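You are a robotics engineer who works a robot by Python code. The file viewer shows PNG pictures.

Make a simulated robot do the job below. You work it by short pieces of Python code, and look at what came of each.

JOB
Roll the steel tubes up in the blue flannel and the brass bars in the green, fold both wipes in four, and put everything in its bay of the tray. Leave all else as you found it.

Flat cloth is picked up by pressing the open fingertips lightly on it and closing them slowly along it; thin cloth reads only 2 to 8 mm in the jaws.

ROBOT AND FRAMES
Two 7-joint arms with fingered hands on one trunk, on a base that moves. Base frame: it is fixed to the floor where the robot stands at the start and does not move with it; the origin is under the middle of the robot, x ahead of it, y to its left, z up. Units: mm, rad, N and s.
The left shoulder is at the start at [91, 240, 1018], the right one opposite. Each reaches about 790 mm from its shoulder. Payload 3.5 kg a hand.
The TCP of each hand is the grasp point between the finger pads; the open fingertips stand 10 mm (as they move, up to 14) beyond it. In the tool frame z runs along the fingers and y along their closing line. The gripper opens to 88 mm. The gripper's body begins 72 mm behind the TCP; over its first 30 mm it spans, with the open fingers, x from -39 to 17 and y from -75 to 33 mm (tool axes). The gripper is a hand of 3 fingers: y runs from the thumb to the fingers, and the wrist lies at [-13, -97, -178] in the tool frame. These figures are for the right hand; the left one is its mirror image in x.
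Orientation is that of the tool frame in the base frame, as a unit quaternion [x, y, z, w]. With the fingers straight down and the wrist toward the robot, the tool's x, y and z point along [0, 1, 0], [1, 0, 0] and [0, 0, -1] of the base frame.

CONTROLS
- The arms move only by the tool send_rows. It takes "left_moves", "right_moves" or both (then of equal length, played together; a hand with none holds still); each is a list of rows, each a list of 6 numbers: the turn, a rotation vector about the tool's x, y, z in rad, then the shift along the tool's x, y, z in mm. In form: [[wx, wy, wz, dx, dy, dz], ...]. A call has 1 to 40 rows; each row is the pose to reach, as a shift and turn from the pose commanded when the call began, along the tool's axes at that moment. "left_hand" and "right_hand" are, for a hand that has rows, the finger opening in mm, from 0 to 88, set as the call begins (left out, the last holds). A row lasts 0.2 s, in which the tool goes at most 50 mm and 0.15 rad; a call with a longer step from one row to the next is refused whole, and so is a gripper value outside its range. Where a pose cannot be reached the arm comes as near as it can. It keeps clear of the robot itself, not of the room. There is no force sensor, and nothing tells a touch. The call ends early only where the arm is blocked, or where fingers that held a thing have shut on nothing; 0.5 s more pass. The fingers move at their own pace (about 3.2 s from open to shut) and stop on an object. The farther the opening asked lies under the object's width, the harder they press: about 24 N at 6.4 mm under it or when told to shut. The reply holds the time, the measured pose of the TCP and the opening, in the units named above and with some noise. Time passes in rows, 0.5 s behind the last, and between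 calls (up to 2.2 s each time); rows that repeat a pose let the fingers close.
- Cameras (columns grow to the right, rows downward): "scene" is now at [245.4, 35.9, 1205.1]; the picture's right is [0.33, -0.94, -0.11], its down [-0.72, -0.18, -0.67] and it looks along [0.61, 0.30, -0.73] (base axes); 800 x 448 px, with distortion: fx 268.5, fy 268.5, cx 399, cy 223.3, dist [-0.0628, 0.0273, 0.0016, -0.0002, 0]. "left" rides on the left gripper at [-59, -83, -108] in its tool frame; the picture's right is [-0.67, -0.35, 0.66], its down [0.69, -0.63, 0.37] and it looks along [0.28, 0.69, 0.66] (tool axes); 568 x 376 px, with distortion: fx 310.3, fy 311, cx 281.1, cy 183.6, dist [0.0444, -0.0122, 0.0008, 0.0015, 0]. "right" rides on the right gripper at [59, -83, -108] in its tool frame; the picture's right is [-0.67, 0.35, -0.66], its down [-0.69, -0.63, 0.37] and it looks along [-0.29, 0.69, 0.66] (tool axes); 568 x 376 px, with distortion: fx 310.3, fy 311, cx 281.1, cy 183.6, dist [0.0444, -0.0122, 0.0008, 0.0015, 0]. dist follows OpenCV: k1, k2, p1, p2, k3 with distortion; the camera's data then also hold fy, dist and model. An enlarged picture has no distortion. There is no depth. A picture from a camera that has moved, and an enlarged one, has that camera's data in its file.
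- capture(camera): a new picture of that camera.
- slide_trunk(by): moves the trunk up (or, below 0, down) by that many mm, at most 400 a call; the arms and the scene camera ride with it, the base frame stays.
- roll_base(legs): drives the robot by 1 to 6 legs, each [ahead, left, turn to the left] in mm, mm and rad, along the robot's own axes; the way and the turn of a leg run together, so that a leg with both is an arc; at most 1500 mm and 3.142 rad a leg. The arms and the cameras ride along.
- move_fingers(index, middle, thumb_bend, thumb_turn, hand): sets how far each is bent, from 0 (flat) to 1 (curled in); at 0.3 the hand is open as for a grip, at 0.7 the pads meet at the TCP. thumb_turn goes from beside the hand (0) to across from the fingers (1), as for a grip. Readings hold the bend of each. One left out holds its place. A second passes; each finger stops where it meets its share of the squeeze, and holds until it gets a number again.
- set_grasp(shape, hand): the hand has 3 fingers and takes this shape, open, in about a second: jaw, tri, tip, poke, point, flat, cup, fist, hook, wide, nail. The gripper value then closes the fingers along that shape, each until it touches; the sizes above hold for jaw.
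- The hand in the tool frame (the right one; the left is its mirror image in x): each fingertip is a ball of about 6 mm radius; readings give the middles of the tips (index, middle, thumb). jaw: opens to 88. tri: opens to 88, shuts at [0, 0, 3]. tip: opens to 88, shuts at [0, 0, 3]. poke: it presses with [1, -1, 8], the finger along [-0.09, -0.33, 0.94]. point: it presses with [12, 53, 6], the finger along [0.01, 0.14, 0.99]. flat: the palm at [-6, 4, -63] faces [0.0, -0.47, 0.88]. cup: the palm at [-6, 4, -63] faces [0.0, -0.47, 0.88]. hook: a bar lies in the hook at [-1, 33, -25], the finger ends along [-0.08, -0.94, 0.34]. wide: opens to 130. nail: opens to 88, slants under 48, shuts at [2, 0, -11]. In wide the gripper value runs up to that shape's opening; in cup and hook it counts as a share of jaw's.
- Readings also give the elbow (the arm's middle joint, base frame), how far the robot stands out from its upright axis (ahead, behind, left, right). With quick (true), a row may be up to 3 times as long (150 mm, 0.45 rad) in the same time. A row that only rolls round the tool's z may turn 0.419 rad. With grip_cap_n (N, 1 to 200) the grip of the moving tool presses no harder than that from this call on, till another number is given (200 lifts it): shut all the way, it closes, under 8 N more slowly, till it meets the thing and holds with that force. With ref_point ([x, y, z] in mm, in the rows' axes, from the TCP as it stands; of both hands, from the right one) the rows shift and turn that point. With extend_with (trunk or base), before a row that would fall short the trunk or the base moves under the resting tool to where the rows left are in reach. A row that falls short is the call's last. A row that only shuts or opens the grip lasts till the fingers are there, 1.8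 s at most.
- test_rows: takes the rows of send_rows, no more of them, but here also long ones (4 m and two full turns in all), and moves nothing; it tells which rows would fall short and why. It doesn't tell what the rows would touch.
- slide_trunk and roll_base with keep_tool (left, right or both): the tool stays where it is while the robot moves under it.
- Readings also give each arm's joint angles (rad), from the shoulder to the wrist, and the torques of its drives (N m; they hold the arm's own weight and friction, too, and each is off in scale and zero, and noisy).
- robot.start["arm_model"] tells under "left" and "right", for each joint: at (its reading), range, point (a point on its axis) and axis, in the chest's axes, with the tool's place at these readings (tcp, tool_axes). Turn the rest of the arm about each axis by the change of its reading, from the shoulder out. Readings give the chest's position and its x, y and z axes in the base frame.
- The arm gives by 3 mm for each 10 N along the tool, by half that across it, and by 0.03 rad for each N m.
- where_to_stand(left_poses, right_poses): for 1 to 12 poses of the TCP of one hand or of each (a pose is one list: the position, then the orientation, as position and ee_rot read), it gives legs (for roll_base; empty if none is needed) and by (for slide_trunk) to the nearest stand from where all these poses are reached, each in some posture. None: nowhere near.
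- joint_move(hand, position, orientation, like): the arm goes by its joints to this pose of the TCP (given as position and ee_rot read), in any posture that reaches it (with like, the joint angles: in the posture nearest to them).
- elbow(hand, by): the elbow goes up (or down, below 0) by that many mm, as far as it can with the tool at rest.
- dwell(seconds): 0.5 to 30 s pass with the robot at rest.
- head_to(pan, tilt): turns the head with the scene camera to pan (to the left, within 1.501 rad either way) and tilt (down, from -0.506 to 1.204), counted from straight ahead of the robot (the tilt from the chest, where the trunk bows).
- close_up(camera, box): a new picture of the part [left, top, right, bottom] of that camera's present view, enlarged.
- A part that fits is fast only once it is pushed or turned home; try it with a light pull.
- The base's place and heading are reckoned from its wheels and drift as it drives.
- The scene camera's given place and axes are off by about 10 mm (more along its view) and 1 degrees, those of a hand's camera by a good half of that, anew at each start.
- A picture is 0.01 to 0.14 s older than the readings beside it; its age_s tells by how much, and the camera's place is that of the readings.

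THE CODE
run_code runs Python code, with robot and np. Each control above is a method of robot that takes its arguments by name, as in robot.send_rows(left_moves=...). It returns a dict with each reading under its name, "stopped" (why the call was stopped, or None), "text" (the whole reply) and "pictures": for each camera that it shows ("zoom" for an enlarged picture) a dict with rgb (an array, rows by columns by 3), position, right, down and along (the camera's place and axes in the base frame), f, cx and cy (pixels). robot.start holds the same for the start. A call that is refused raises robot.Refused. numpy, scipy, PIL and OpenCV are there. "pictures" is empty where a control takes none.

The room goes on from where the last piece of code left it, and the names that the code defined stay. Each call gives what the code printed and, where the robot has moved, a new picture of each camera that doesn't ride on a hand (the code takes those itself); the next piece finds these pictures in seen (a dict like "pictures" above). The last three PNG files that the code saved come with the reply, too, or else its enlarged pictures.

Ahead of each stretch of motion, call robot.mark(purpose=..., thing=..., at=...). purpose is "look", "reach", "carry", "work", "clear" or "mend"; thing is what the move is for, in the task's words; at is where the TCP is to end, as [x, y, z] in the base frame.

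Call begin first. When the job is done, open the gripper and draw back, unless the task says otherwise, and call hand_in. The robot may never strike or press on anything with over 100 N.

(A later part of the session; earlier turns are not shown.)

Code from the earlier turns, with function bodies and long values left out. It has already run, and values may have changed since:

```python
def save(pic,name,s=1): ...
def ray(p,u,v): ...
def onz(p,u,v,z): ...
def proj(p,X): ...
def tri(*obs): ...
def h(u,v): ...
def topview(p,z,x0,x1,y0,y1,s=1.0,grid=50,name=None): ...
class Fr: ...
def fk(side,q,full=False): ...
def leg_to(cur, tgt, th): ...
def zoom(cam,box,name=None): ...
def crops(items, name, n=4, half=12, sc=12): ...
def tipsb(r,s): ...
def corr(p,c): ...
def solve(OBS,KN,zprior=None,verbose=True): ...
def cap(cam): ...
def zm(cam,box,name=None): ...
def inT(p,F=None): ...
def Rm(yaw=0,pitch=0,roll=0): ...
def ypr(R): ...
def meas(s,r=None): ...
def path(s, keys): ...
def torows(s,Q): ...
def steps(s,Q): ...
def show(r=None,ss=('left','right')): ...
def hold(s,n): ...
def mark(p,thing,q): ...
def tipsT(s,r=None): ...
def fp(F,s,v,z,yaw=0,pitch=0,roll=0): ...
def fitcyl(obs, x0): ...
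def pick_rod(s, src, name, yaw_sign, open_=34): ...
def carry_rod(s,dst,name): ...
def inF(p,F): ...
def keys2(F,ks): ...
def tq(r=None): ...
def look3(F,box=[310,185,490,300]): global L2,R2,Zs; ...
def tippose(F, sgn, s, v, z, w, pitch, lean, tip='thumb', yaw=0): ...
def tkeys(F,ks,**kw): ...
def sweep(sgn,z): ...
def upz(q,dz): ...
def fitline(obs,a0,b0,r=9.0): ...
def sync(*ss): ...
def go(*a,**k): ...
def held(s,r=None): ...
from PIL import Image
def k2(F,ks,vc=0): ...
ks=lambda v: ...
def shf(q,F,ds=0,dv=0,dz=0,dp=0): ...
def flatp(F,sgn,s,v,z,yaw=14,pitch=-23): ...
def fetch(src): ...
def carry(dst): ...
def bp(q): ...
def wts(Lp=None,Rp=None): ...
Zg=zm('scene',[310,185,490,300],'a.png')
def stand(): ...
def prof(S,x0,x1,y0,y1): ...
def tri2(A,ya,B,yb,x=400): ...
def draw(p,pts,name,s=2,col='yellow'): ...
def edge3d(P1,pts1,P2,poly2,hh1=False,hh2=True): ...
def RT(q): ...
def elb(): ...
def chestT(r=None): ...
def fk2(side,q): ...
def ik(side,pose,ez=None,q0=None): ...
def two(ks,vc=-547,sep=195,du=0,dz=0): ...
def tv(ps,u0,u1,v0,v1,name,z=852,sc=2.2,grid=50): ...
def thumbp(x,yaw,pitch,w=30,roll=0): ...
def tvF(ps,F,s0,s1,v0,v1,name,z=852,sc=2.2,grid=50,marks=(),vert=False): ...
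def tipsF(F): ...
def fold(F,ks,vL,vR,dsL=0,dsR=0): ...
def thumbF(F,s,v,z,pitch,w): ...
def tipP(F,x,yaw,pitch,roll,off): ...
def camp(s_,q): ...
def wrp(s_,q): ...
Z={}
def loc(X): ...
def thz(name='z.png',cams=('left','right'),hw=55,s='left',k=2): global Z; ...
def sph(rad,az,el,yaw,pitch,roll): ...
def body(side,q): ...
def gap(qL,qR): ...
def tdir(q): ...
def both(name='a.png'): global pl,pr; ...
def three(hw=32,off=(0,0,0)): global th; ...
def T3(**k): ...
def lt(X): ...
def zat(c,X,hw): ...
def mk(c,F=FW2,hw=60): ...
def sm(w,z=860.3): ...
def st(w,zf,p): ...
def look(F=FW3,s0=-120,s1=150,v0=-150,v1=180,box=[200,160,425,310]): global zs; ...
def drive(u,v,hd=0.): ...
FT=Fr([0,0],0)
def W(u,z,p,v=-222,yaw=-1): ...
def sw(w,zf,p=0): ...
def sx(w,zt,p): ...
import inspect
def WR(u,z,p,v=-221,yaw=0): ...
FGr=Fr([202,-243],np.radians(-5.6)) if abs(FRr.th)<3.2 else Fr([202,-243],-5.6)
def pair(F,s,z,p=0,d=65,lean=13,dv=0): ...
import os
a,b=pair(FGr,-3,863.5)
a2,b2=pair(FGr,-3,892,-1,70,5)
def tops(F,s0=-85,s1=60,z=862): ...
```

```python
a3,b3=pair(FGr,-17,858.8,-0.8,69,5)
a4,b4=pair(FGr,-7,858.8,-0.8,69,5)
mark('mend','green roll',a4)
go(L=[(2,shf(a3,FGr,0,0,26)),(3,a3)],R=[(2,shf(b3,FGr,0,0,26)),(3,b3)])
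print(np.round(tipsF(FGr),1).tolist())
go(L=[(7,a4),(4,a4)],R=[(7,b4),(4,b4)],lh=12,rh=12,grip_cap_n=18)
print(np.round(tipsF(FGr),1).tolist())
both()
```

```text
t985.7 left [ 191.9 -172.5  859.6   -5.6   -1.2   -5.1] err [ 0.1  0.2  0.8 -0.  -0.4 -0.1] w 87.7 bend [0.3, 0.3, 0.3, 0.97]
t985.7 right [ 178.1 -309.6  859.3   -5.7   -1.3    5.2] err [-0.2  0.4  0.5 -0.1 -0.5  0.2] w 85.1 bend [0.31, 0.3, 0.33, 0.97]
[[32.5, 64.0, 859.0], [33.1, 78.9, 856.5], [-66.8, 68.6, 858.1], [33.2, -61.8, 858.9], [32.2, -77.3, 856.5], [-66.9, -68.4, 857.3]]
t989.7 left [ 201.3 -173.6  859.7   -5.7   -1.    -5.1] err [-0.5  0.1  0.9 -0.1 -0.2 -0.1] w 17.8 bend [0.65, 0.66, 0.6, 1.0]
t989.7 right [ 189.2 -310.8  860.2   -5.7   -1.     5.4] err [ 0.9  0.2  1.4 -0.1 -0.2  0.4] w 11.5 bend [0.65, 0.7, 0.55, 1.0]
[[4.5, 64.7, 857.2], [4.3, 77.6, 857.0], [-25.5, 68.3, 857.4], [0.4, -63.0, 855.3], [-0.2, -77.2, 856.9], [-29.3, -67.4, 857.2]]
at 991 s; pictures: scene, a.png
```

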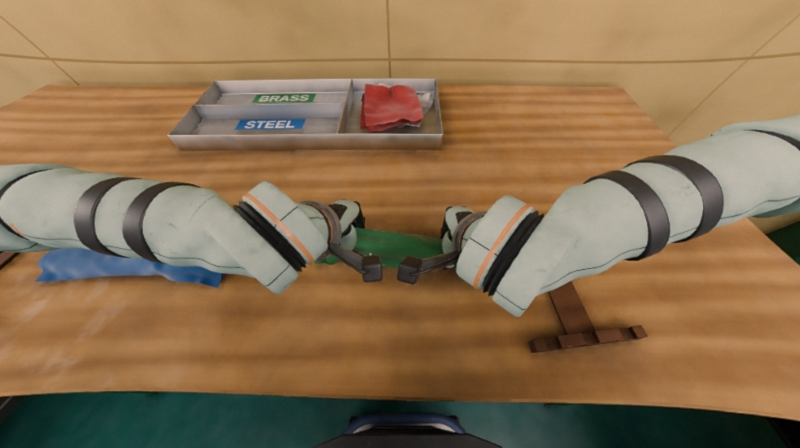

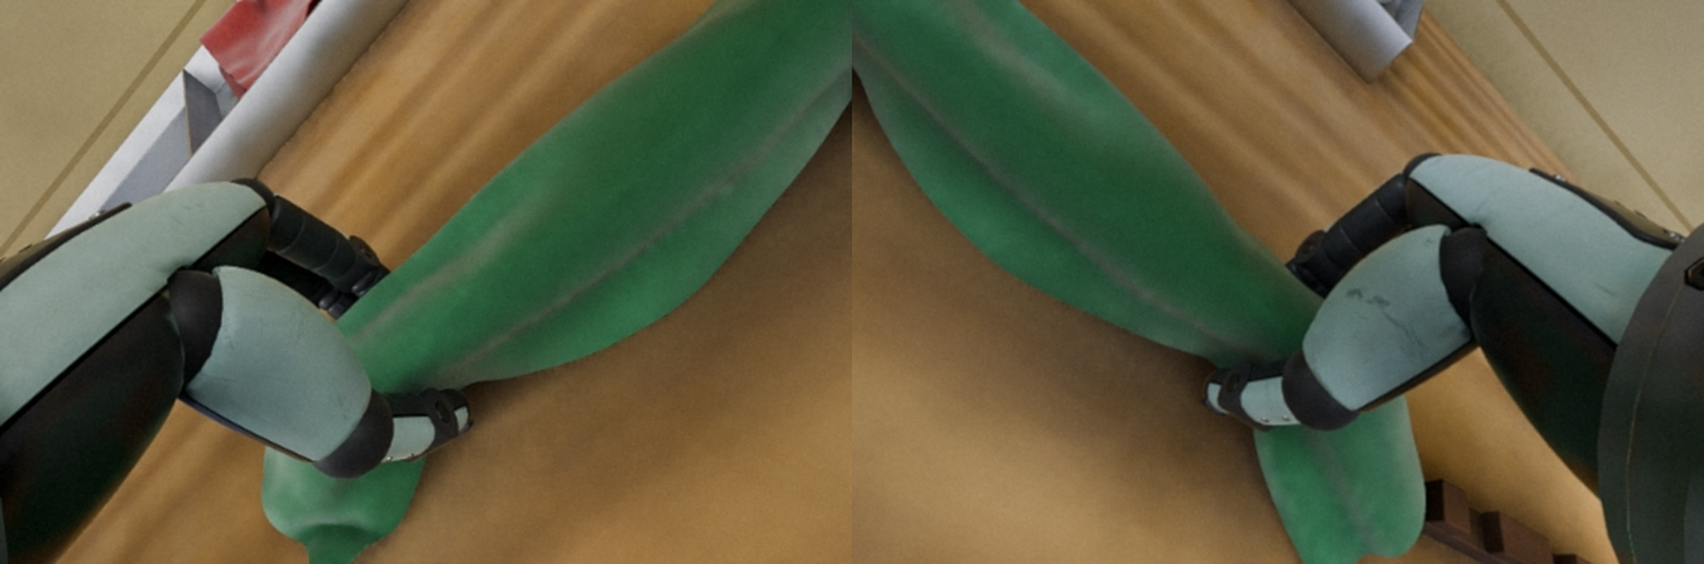

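```python
mark('carry','green roll',upz(a4,22))
go(L=[(2,upz(a4,3)),(4,upz(a4,22))],R=[(2,upz(b4,3)),(4,upz(b4,22))],lh=5,rh=5)
print(np.round(tipsF(FGr),1).tolist())
both()
zat('scene',[195,-245,875],170)
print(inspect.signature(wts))
```

```text
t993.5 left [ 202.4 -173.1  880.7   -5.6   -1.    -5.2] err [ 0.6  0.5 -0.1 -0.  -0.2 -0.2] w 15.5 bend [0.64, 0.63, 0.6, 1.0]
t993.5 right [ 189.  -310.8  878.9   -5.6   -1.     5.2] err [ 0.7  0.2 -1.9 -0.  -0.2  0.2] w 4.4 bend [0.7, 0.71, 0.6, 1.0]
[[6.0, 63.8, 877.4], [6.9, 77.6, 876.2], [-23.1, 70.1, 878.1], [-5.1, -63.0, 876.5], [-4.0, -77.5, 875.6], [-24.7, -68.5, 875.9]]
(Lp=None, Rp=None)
at 995 s; pictures: scene, a.png, z_scene.png
```

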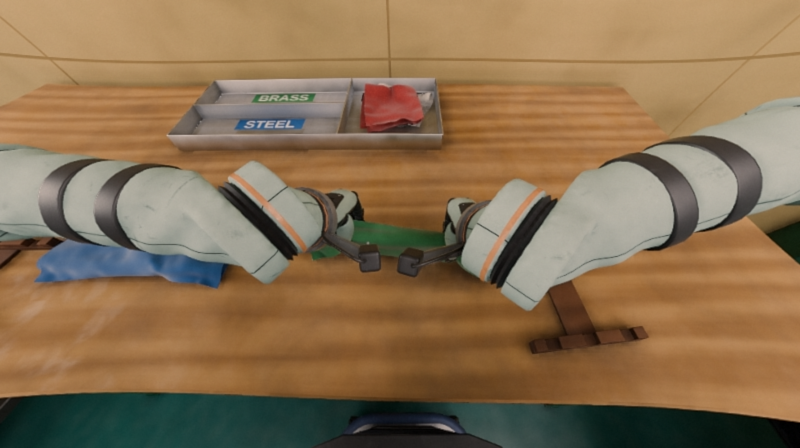

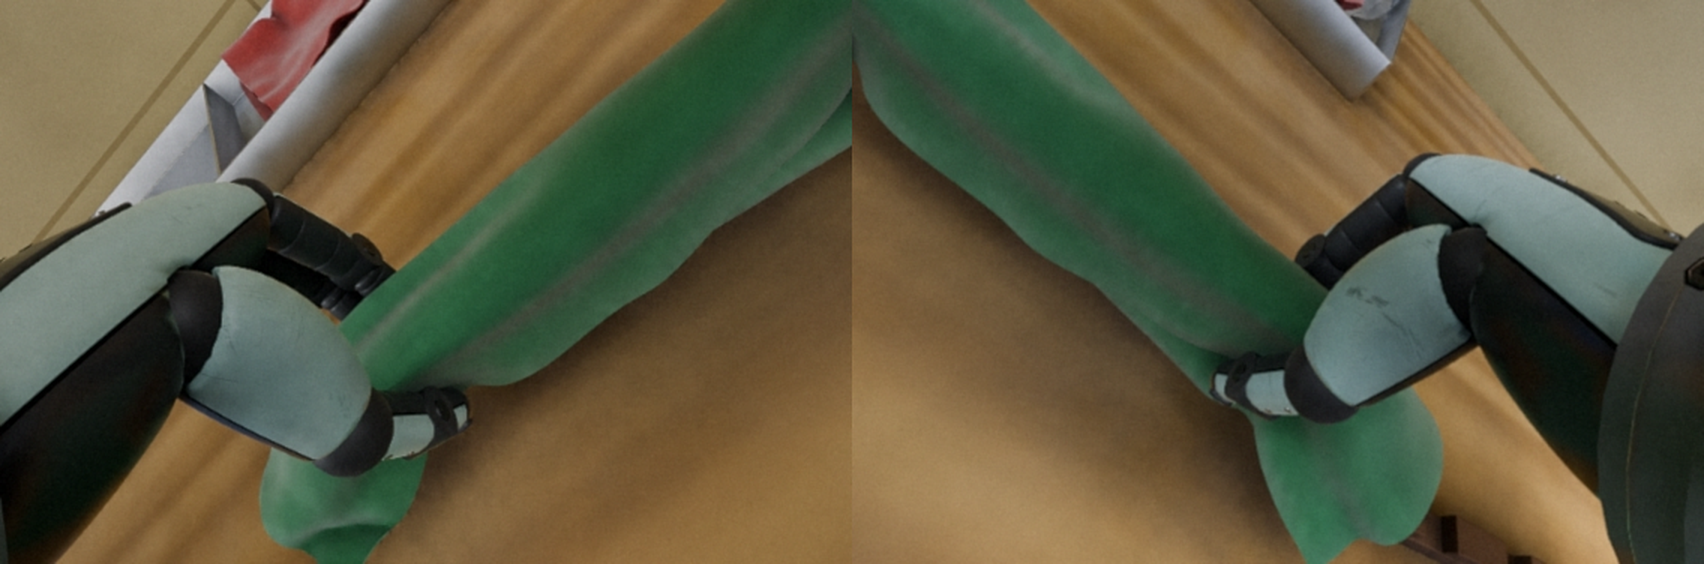

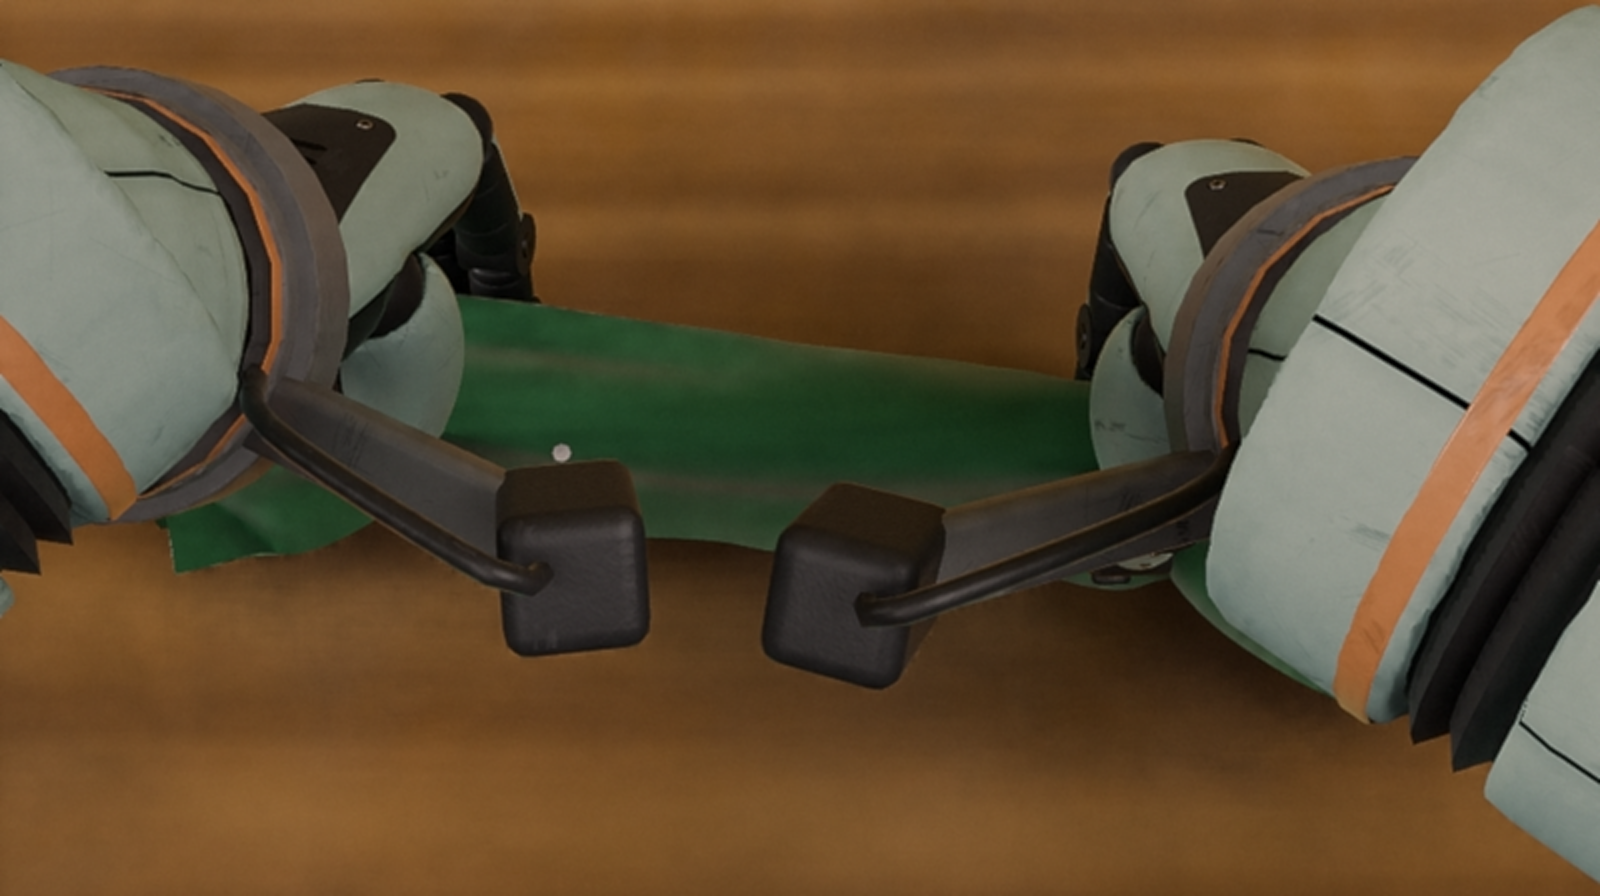

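```python
a5,b5=pair(FGr,0,912,-0.8,69,5)
go(L=[(5,a5)],R=[(5,upz(b5,3))],lh=0,rh=0)
print(np.round(tipsF(FGr),1).tolist())
both()
zat('scene',[195,-245,900],170)
```

```text
t996.7 left [ 209.  -173.5  912.2   -5.5   -1.    -5.2] err [ 0.2  0.9  0.2  0.1 -0.2 -0.2] w 6.7 bend [0.7, 0.71, 0.64, 1.0]
t996.7 right [ 195.5 -311.2  913.1   -5.7   -0.8    5.2] err [ 0.2  0.5 -1.9 -0.1 -0.   0.2] w 2.2 bend [0.71, 0.73, 0.61, 1.0]
[[5.9, 61.1, 910.0], [5.4, 79.8, 909.9], [-10.3, 68.6, 911.0], [-1.3, -62.2, 912.4], [-2.4, -76.7, 911.1], [-12.7, -68.3, 911.6]]
at 997 s; pictures: scene, a.png, z_scene.png
```

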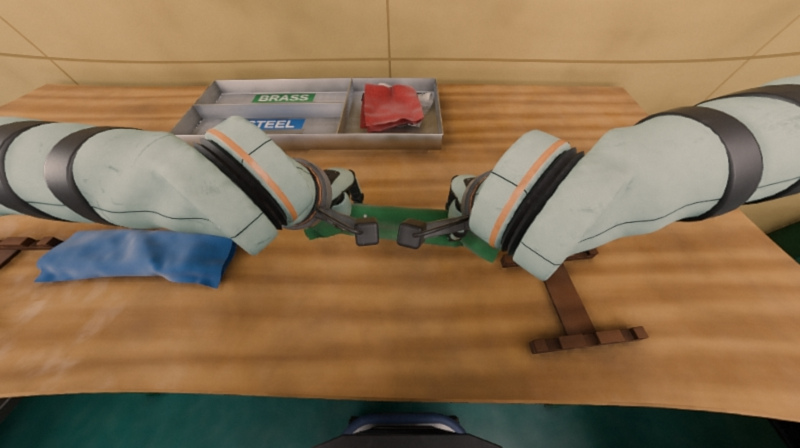

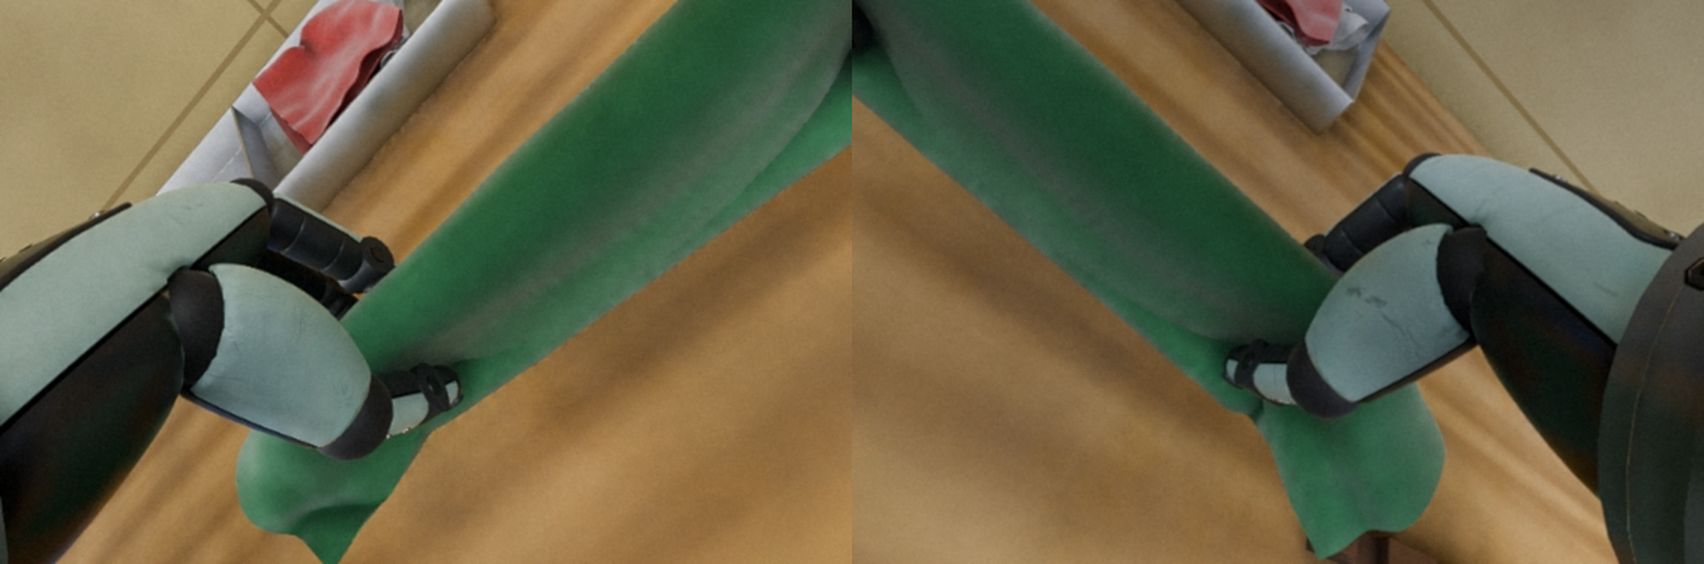

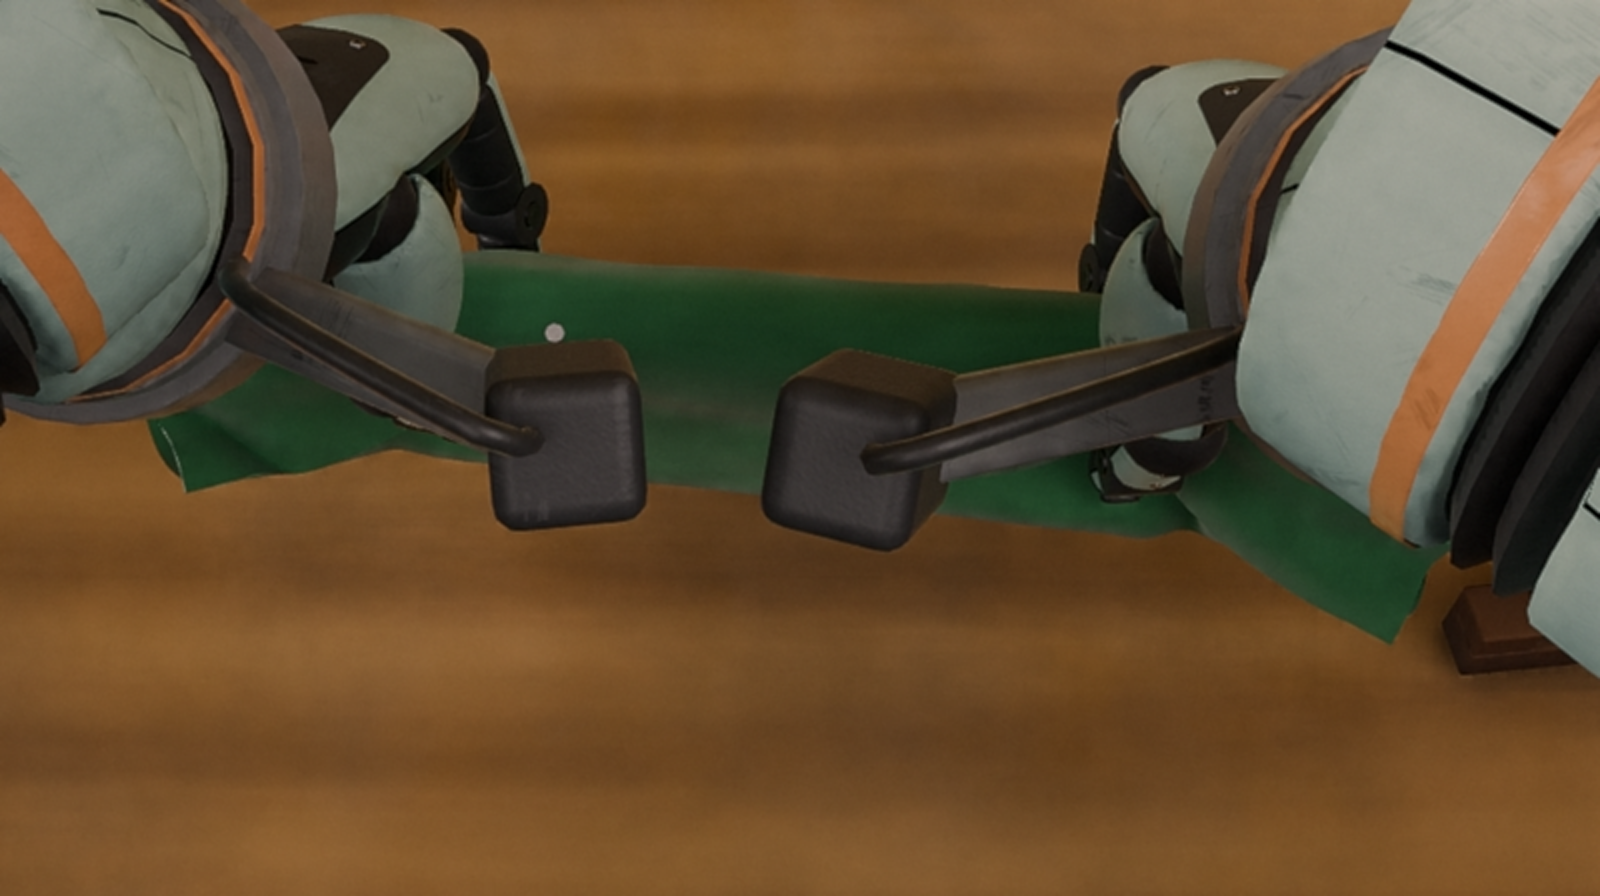

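```python
def rp(u,v,yaw,z,p=-0.8,d=69,lean=5,dzr=2):
    F=Fr([u,v],np.radians(yaw)); A,B_=pair(F,0,z,p,d,lean); return A,upz(B_,dzr)
k1=rp(225,-244,-5,950); k2=rp(330,-246,-3,962); k3=rp(430,-247,-1.6,962)
mark('carry','green roll',[615,128,880,0,0,0])
go(L=[(3,k1[0]),(4,k2[0]),(4,k3[0])],R=[(3,k1[1]),(4,k2[1]),(4,k3[1])])
elb()
drive(-116,52)
show(); stand(); elb()
both()
```

```text
t1000.2 left [ 432.1 -177.9  962.6   -1.8   -0.8   -5. ] err [ 0.2  0.1  0.6 -0.2  0.  -0. ] w 1.9 bend [0.7, 0.71, 0.67, 1.0]
t1000.2 right [ 428.7 -316.1  964.5   -1.7   -0.7    5. ] err [ 0.7 -0.1  0.5 -0.1  0.1 -0. ] w 0.7 bend [0.71, 0.73, 0.62, 1.0]
elbows [ 153.6   72.  1074. ] [ 153.1 -566.2 1086. ] 
 jl [1.768, 0.756, -1.037, 1.379, 1.559, -1.632, 1.482] 
 jr [1.808, 0.777, -1.103, 1.401, 1.581, -1.641, 1.58]
None (array([-113.4,   56.8]), np.float64(-0.09014129896360194))
t1007.7 left [571.3 124.  961.2  -2.   -0.6  -5.2] err [0. 0. 0. 0. 0. 0.] w 0.7 bend [0.69, 0.71, 0.67, 1.0]
t1007.7 right [567.2 -13.6 963.5  -1.9  -0.6   4.9] err [0. 0. 0. 0. 0. 0.] w 0.7 bend [0.71, 0.73, 0.62, 1.0]
elbows [ 292.8  373.7 1074. ] [ 290.1 -264.8 1086. ] 
 jl [1.766, 0.756, -1.035, 1.379, 1.559, -1.63, 1.482] 
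 jr [1.808, 0.777, -1.103, 1.403, 1.581, -1.641, 1.581]
at 1008 s; pictures: scene, a.png
```

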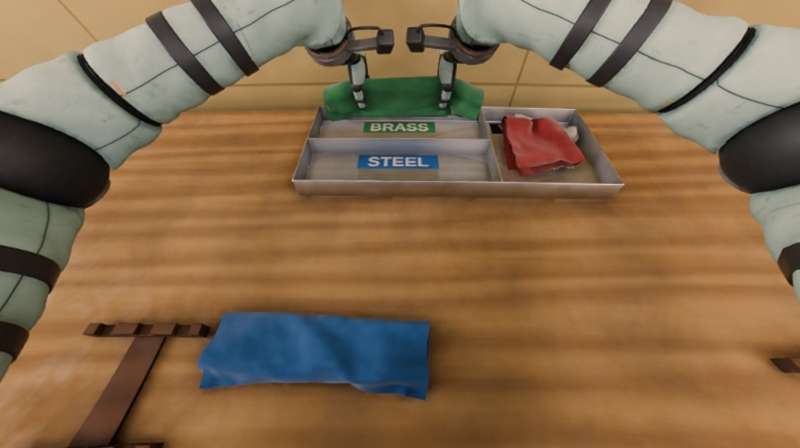

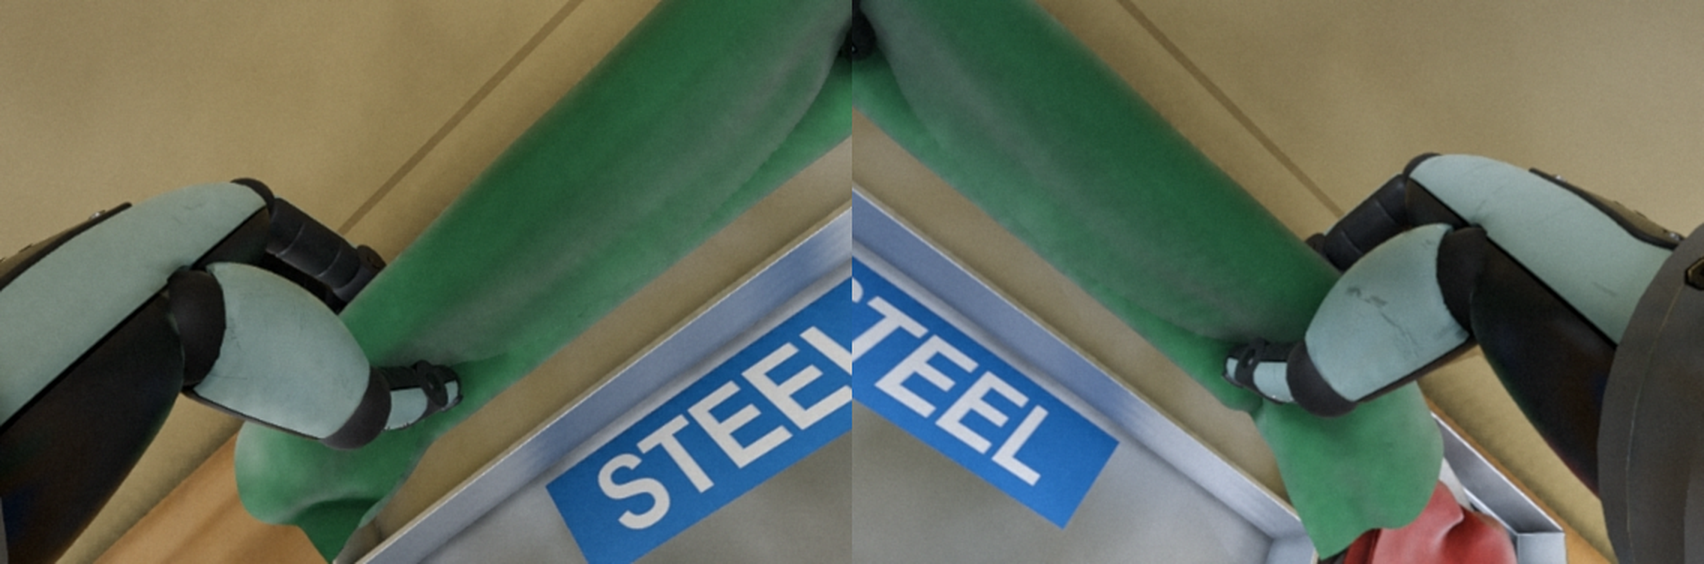

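```python
zat('scene',[580,58,900],215); PS=inT(Z['scene'])
tvF([Z['scene']],FT,420,720,-160,280,'g3.png',z=888,sc=2.6,grid=25)
cl=cap('left'); cr_=cap('right')
tvF([cl],FT,480,660,-160,280,'h.png',z=888,sc=2.6,grid=25); i1=np.array(Image.open('h.png').convert('RGB'))
tvF([cr_],FT,480,660,-160,280,'h.png',z=888,sc=2.6,grid=25); i2=np.array(Image.open('h.png').convert('RGB'))
os.remove('h.png'); Image.fromarray(np.vstack([i1,i2])).save('g2.png')
```

```text
at 1008 s; pictures: z_scene.png, g3.png, g2.png
```

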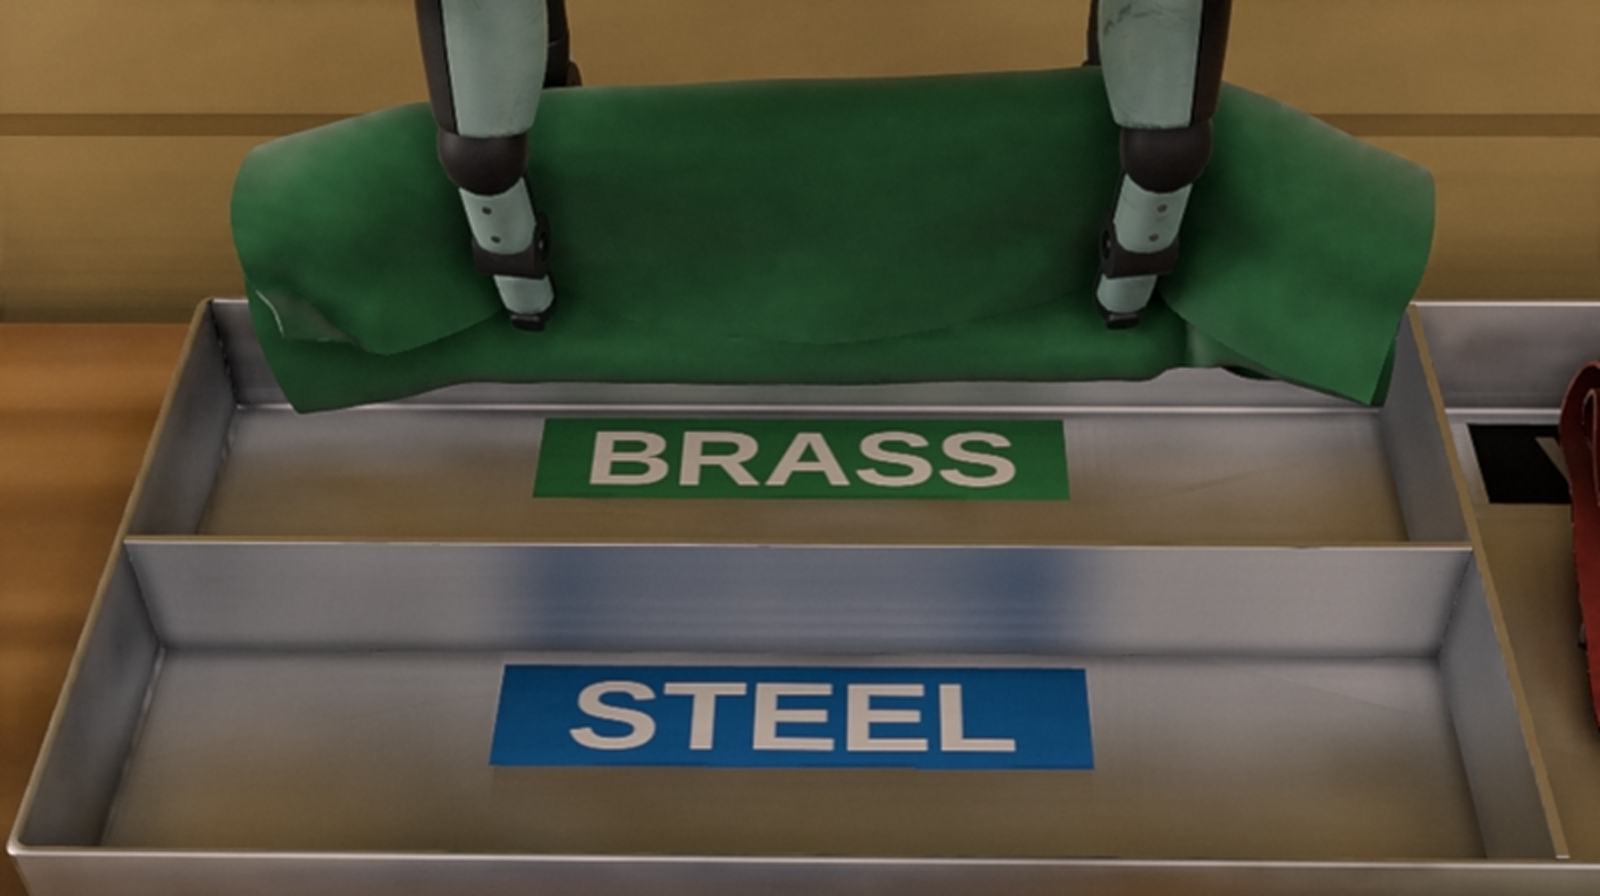

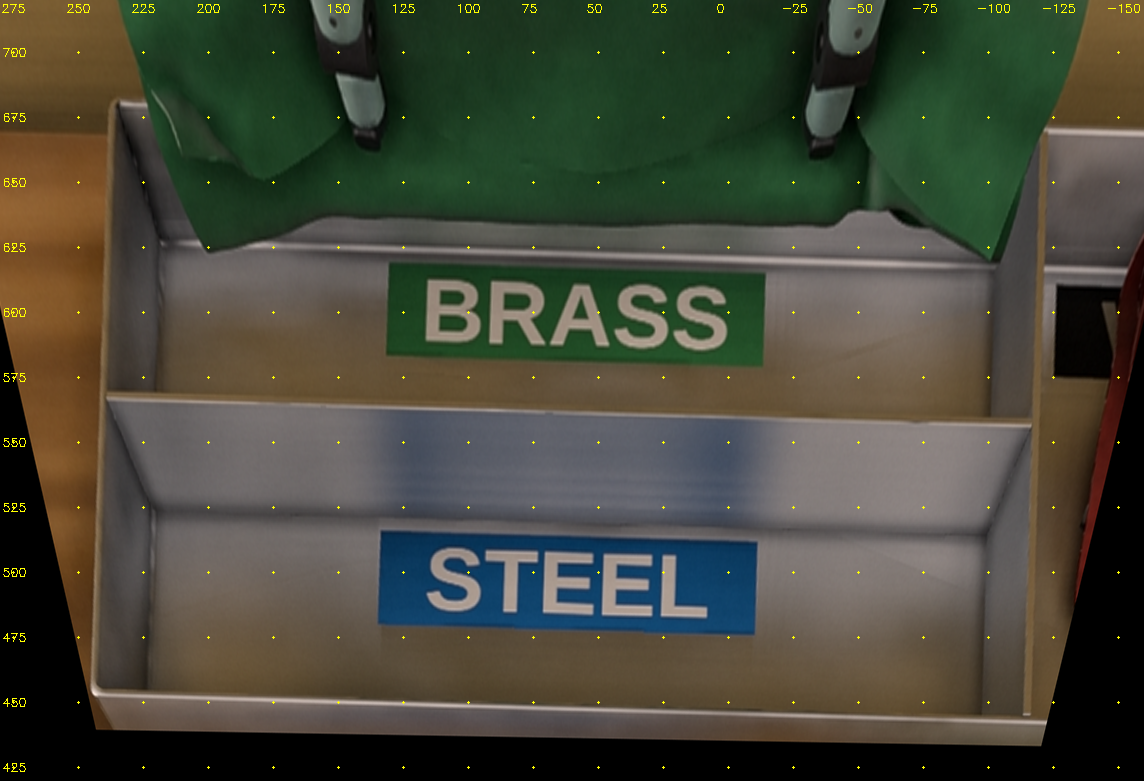

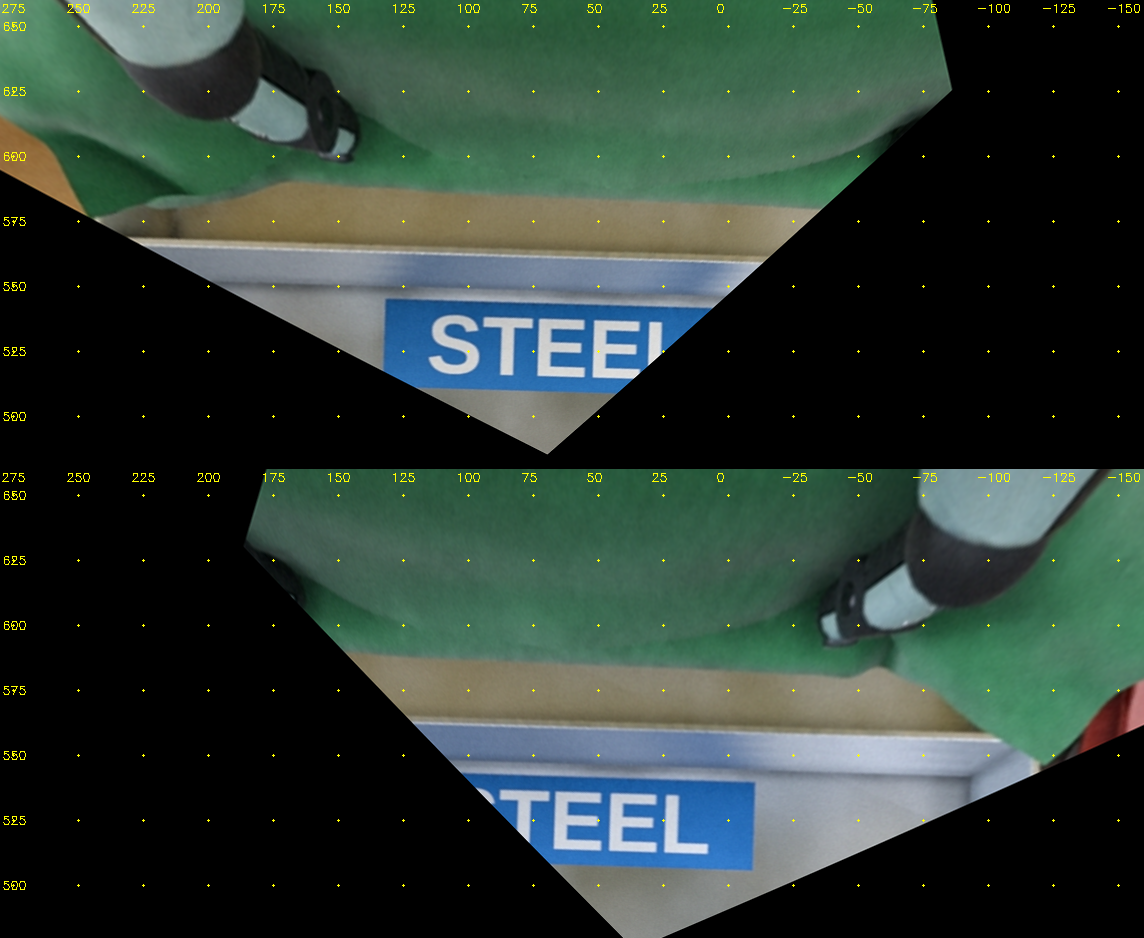

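```python
k1=rp(608,58,-1.7,952); k2=rp(618,60,-1.7,920); k3=rp(618,60,-1.7,885,dzr=1)
mark('carry','green roll',k3[0])
go(L=[(3,k1[0]),(3,k2[0]),(4,k3[0])],R=[(3,k1[1]),(3,k2[1]),(4,k3[1])])
elb()
both()
zat('scene',[600,58,890],215)
```

```text
t1010.5 left [619.6 127.8 885.5  -1.9  -1.   -5. ] err [-0.4 -1.2  0.5 -0.2 -0.2  0. ] w 0.7 bend [0.69, 0.71, 0.67, 1.0]
t1010.5 right [615.3 -10.1 886.4  -1.9  -0.7   5. ] err [-0.7 -1.1  0.4 -0.2  0.1 -0. ] w 0.7 bend [0.71, 0.73, 0.62, 1.0]
elbows [ 298.7  346.6 1032. ] [ 300.  -231.2 1041. ] 
 jl [1.665, 0.628, -1.044, 1.124, 1.375, -1.4, 1.271] 
 jr [1.705, 0.623, -1.117, 1.134, 1.393, -1.421, 1.391]
at 1010 s; pictures: scene, a.png, z_scene.png
```

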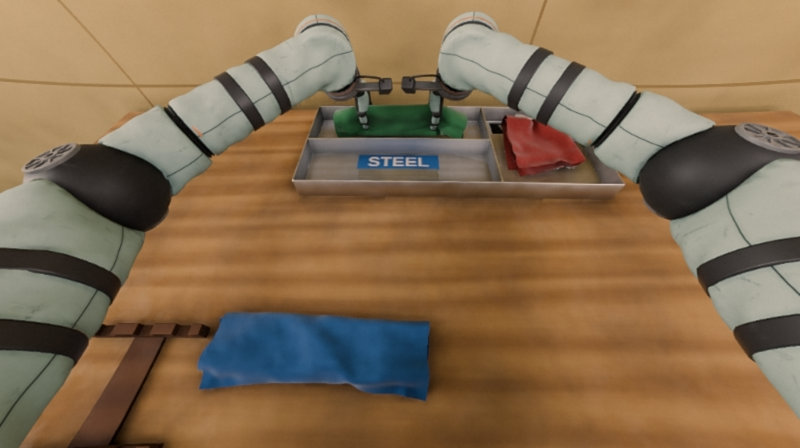

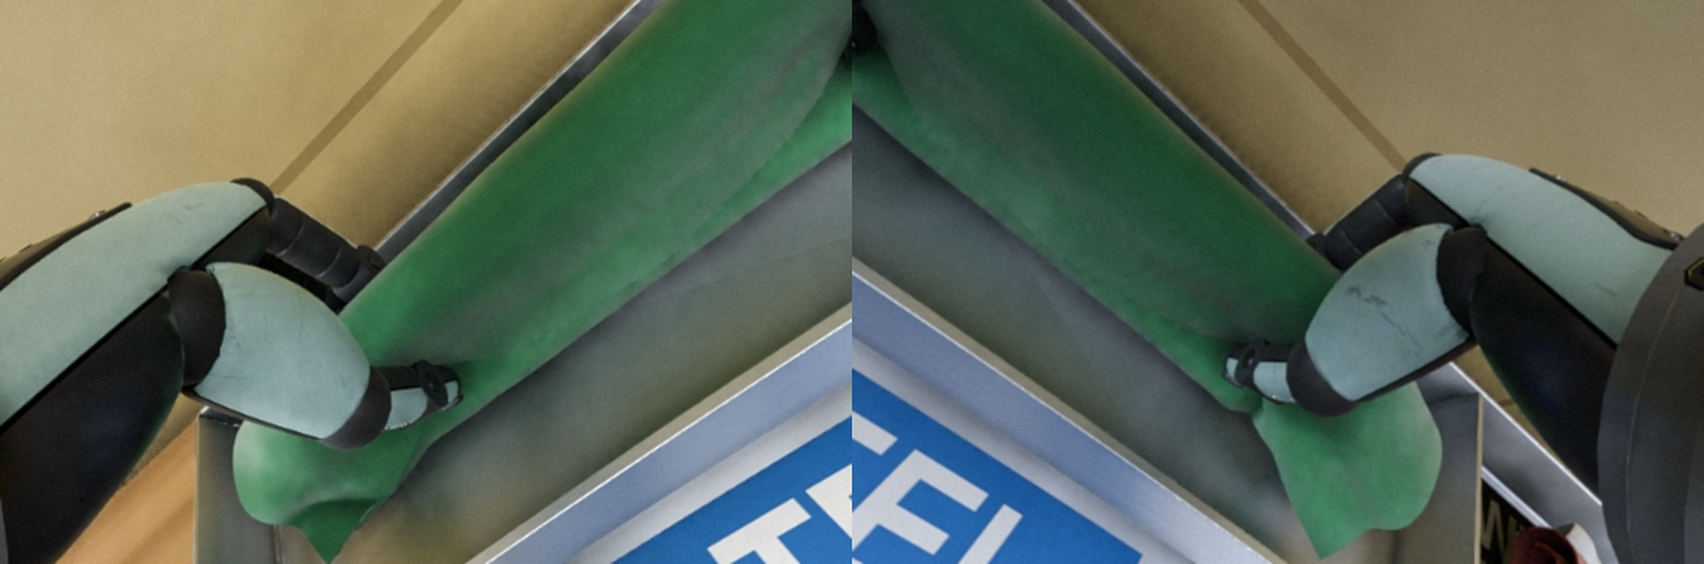

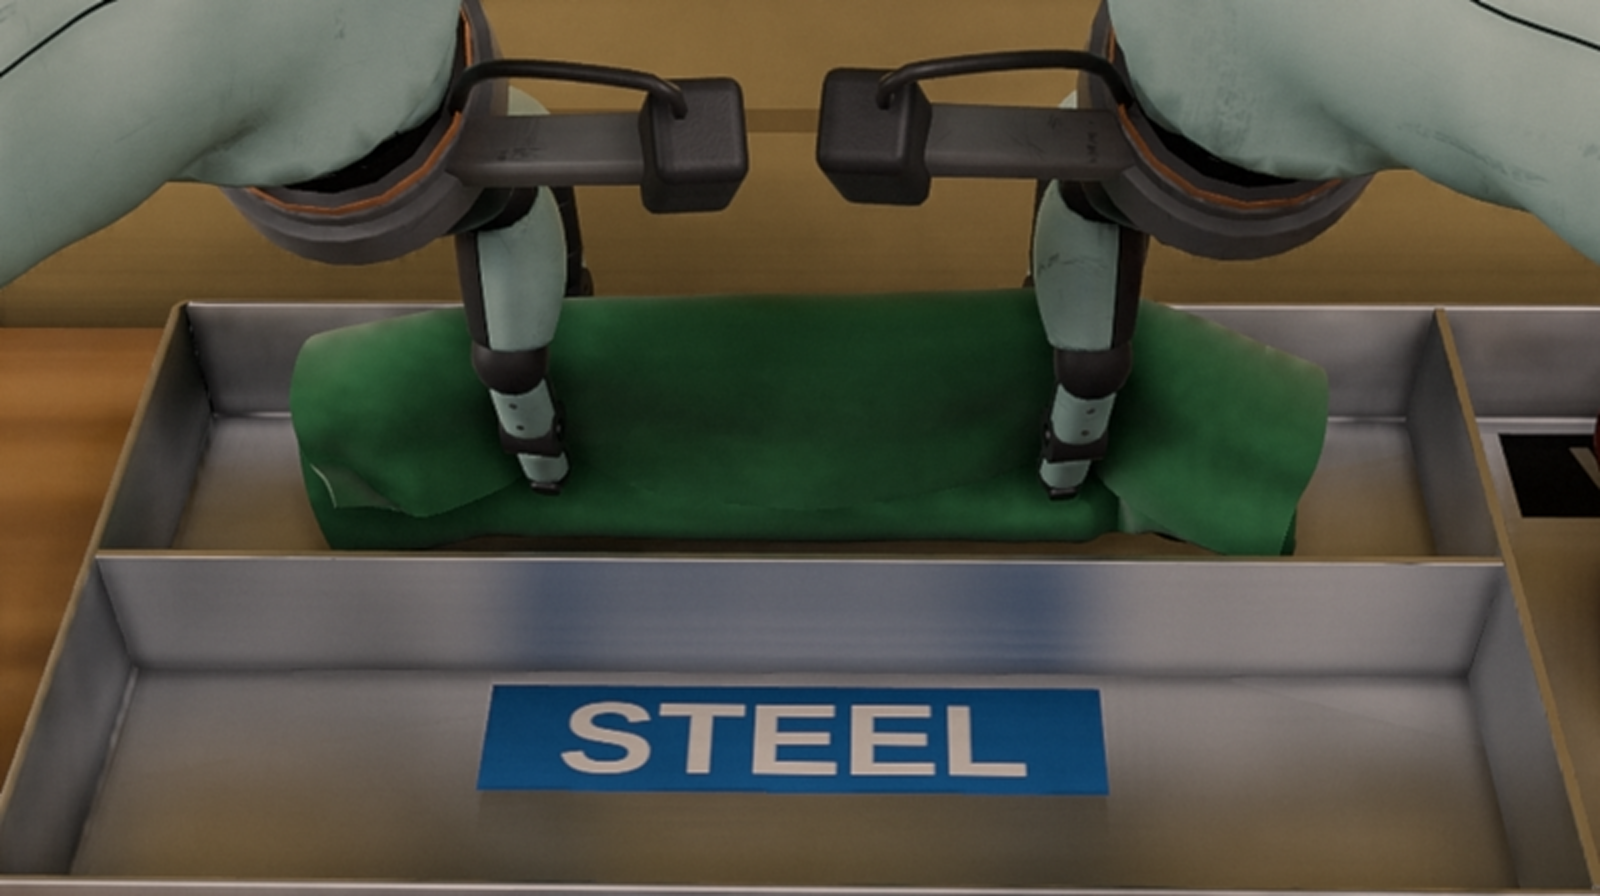

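```python
k1=rp(623,60,-1.7,879,-2,dzr=0); k2=rp(620,60,-1.7,871,-5,dzr=0); k3=rp(613,60,-1.7,869,-4,dzr=0)
mark('carry','green roll',k2[0])
go(L=[(2,k1[0])],R=[(2,k1[1])])
mark('clear','green roll',k3[0])
go(L=[(2,k1[0]),(4,k2[0]),(5,k3[0])],R=[(2,k1[1]),(4,k2[1]),(5,k3[1])],lh=54,rh=54)
print(np.round(tipsF(FT),1).tolist())
both()
zat('scene',[600,58,890],215)
```

```text
t1011.3 left [623.8 127.7 880.7  -1.8  -2.   -5. ] err [-1.3 -1.3  1.7 -0.1  0.   0. ] w 0.7 bend [0.69, 0.71, 0.67, 1.0]
t1011.3 right [619.6 -10.2 879.6  -1.7  -2.    5. ] err [-1.3 -1.3  0.6  0.  -0.  -0. ] w 0.7 bend [0.71, 0.73, 0.62, 1.0]
t1014.5 left [614.3 127.9 870.7  -1.9  -4.3  -4.8] err [-0.7 -1.1  1.7 -0.2 -0.3  0.2] w 52.9 bend [0.46, 0.45, 0.46, 0.99]
t1014.5 right [610.1 -10.1 870.1  -1.7  -4.2   5.1] err [-0.8 -1.1  1.1  0.  -0.2  0.1] w 53.6 bend [0.45, 0.45, 0.46, 0.99]
[[647.7, 122.1, 871.5], [647.4, 135.5, 869.1], [580.0, 129.1, 866.6], [643.2, -6.2, 869.8], [643.1, -18.9, 868.5], [576.3, -8.4, 865.2]]
at 1015 s; pictures: scene, a.png, z_scene.png
```

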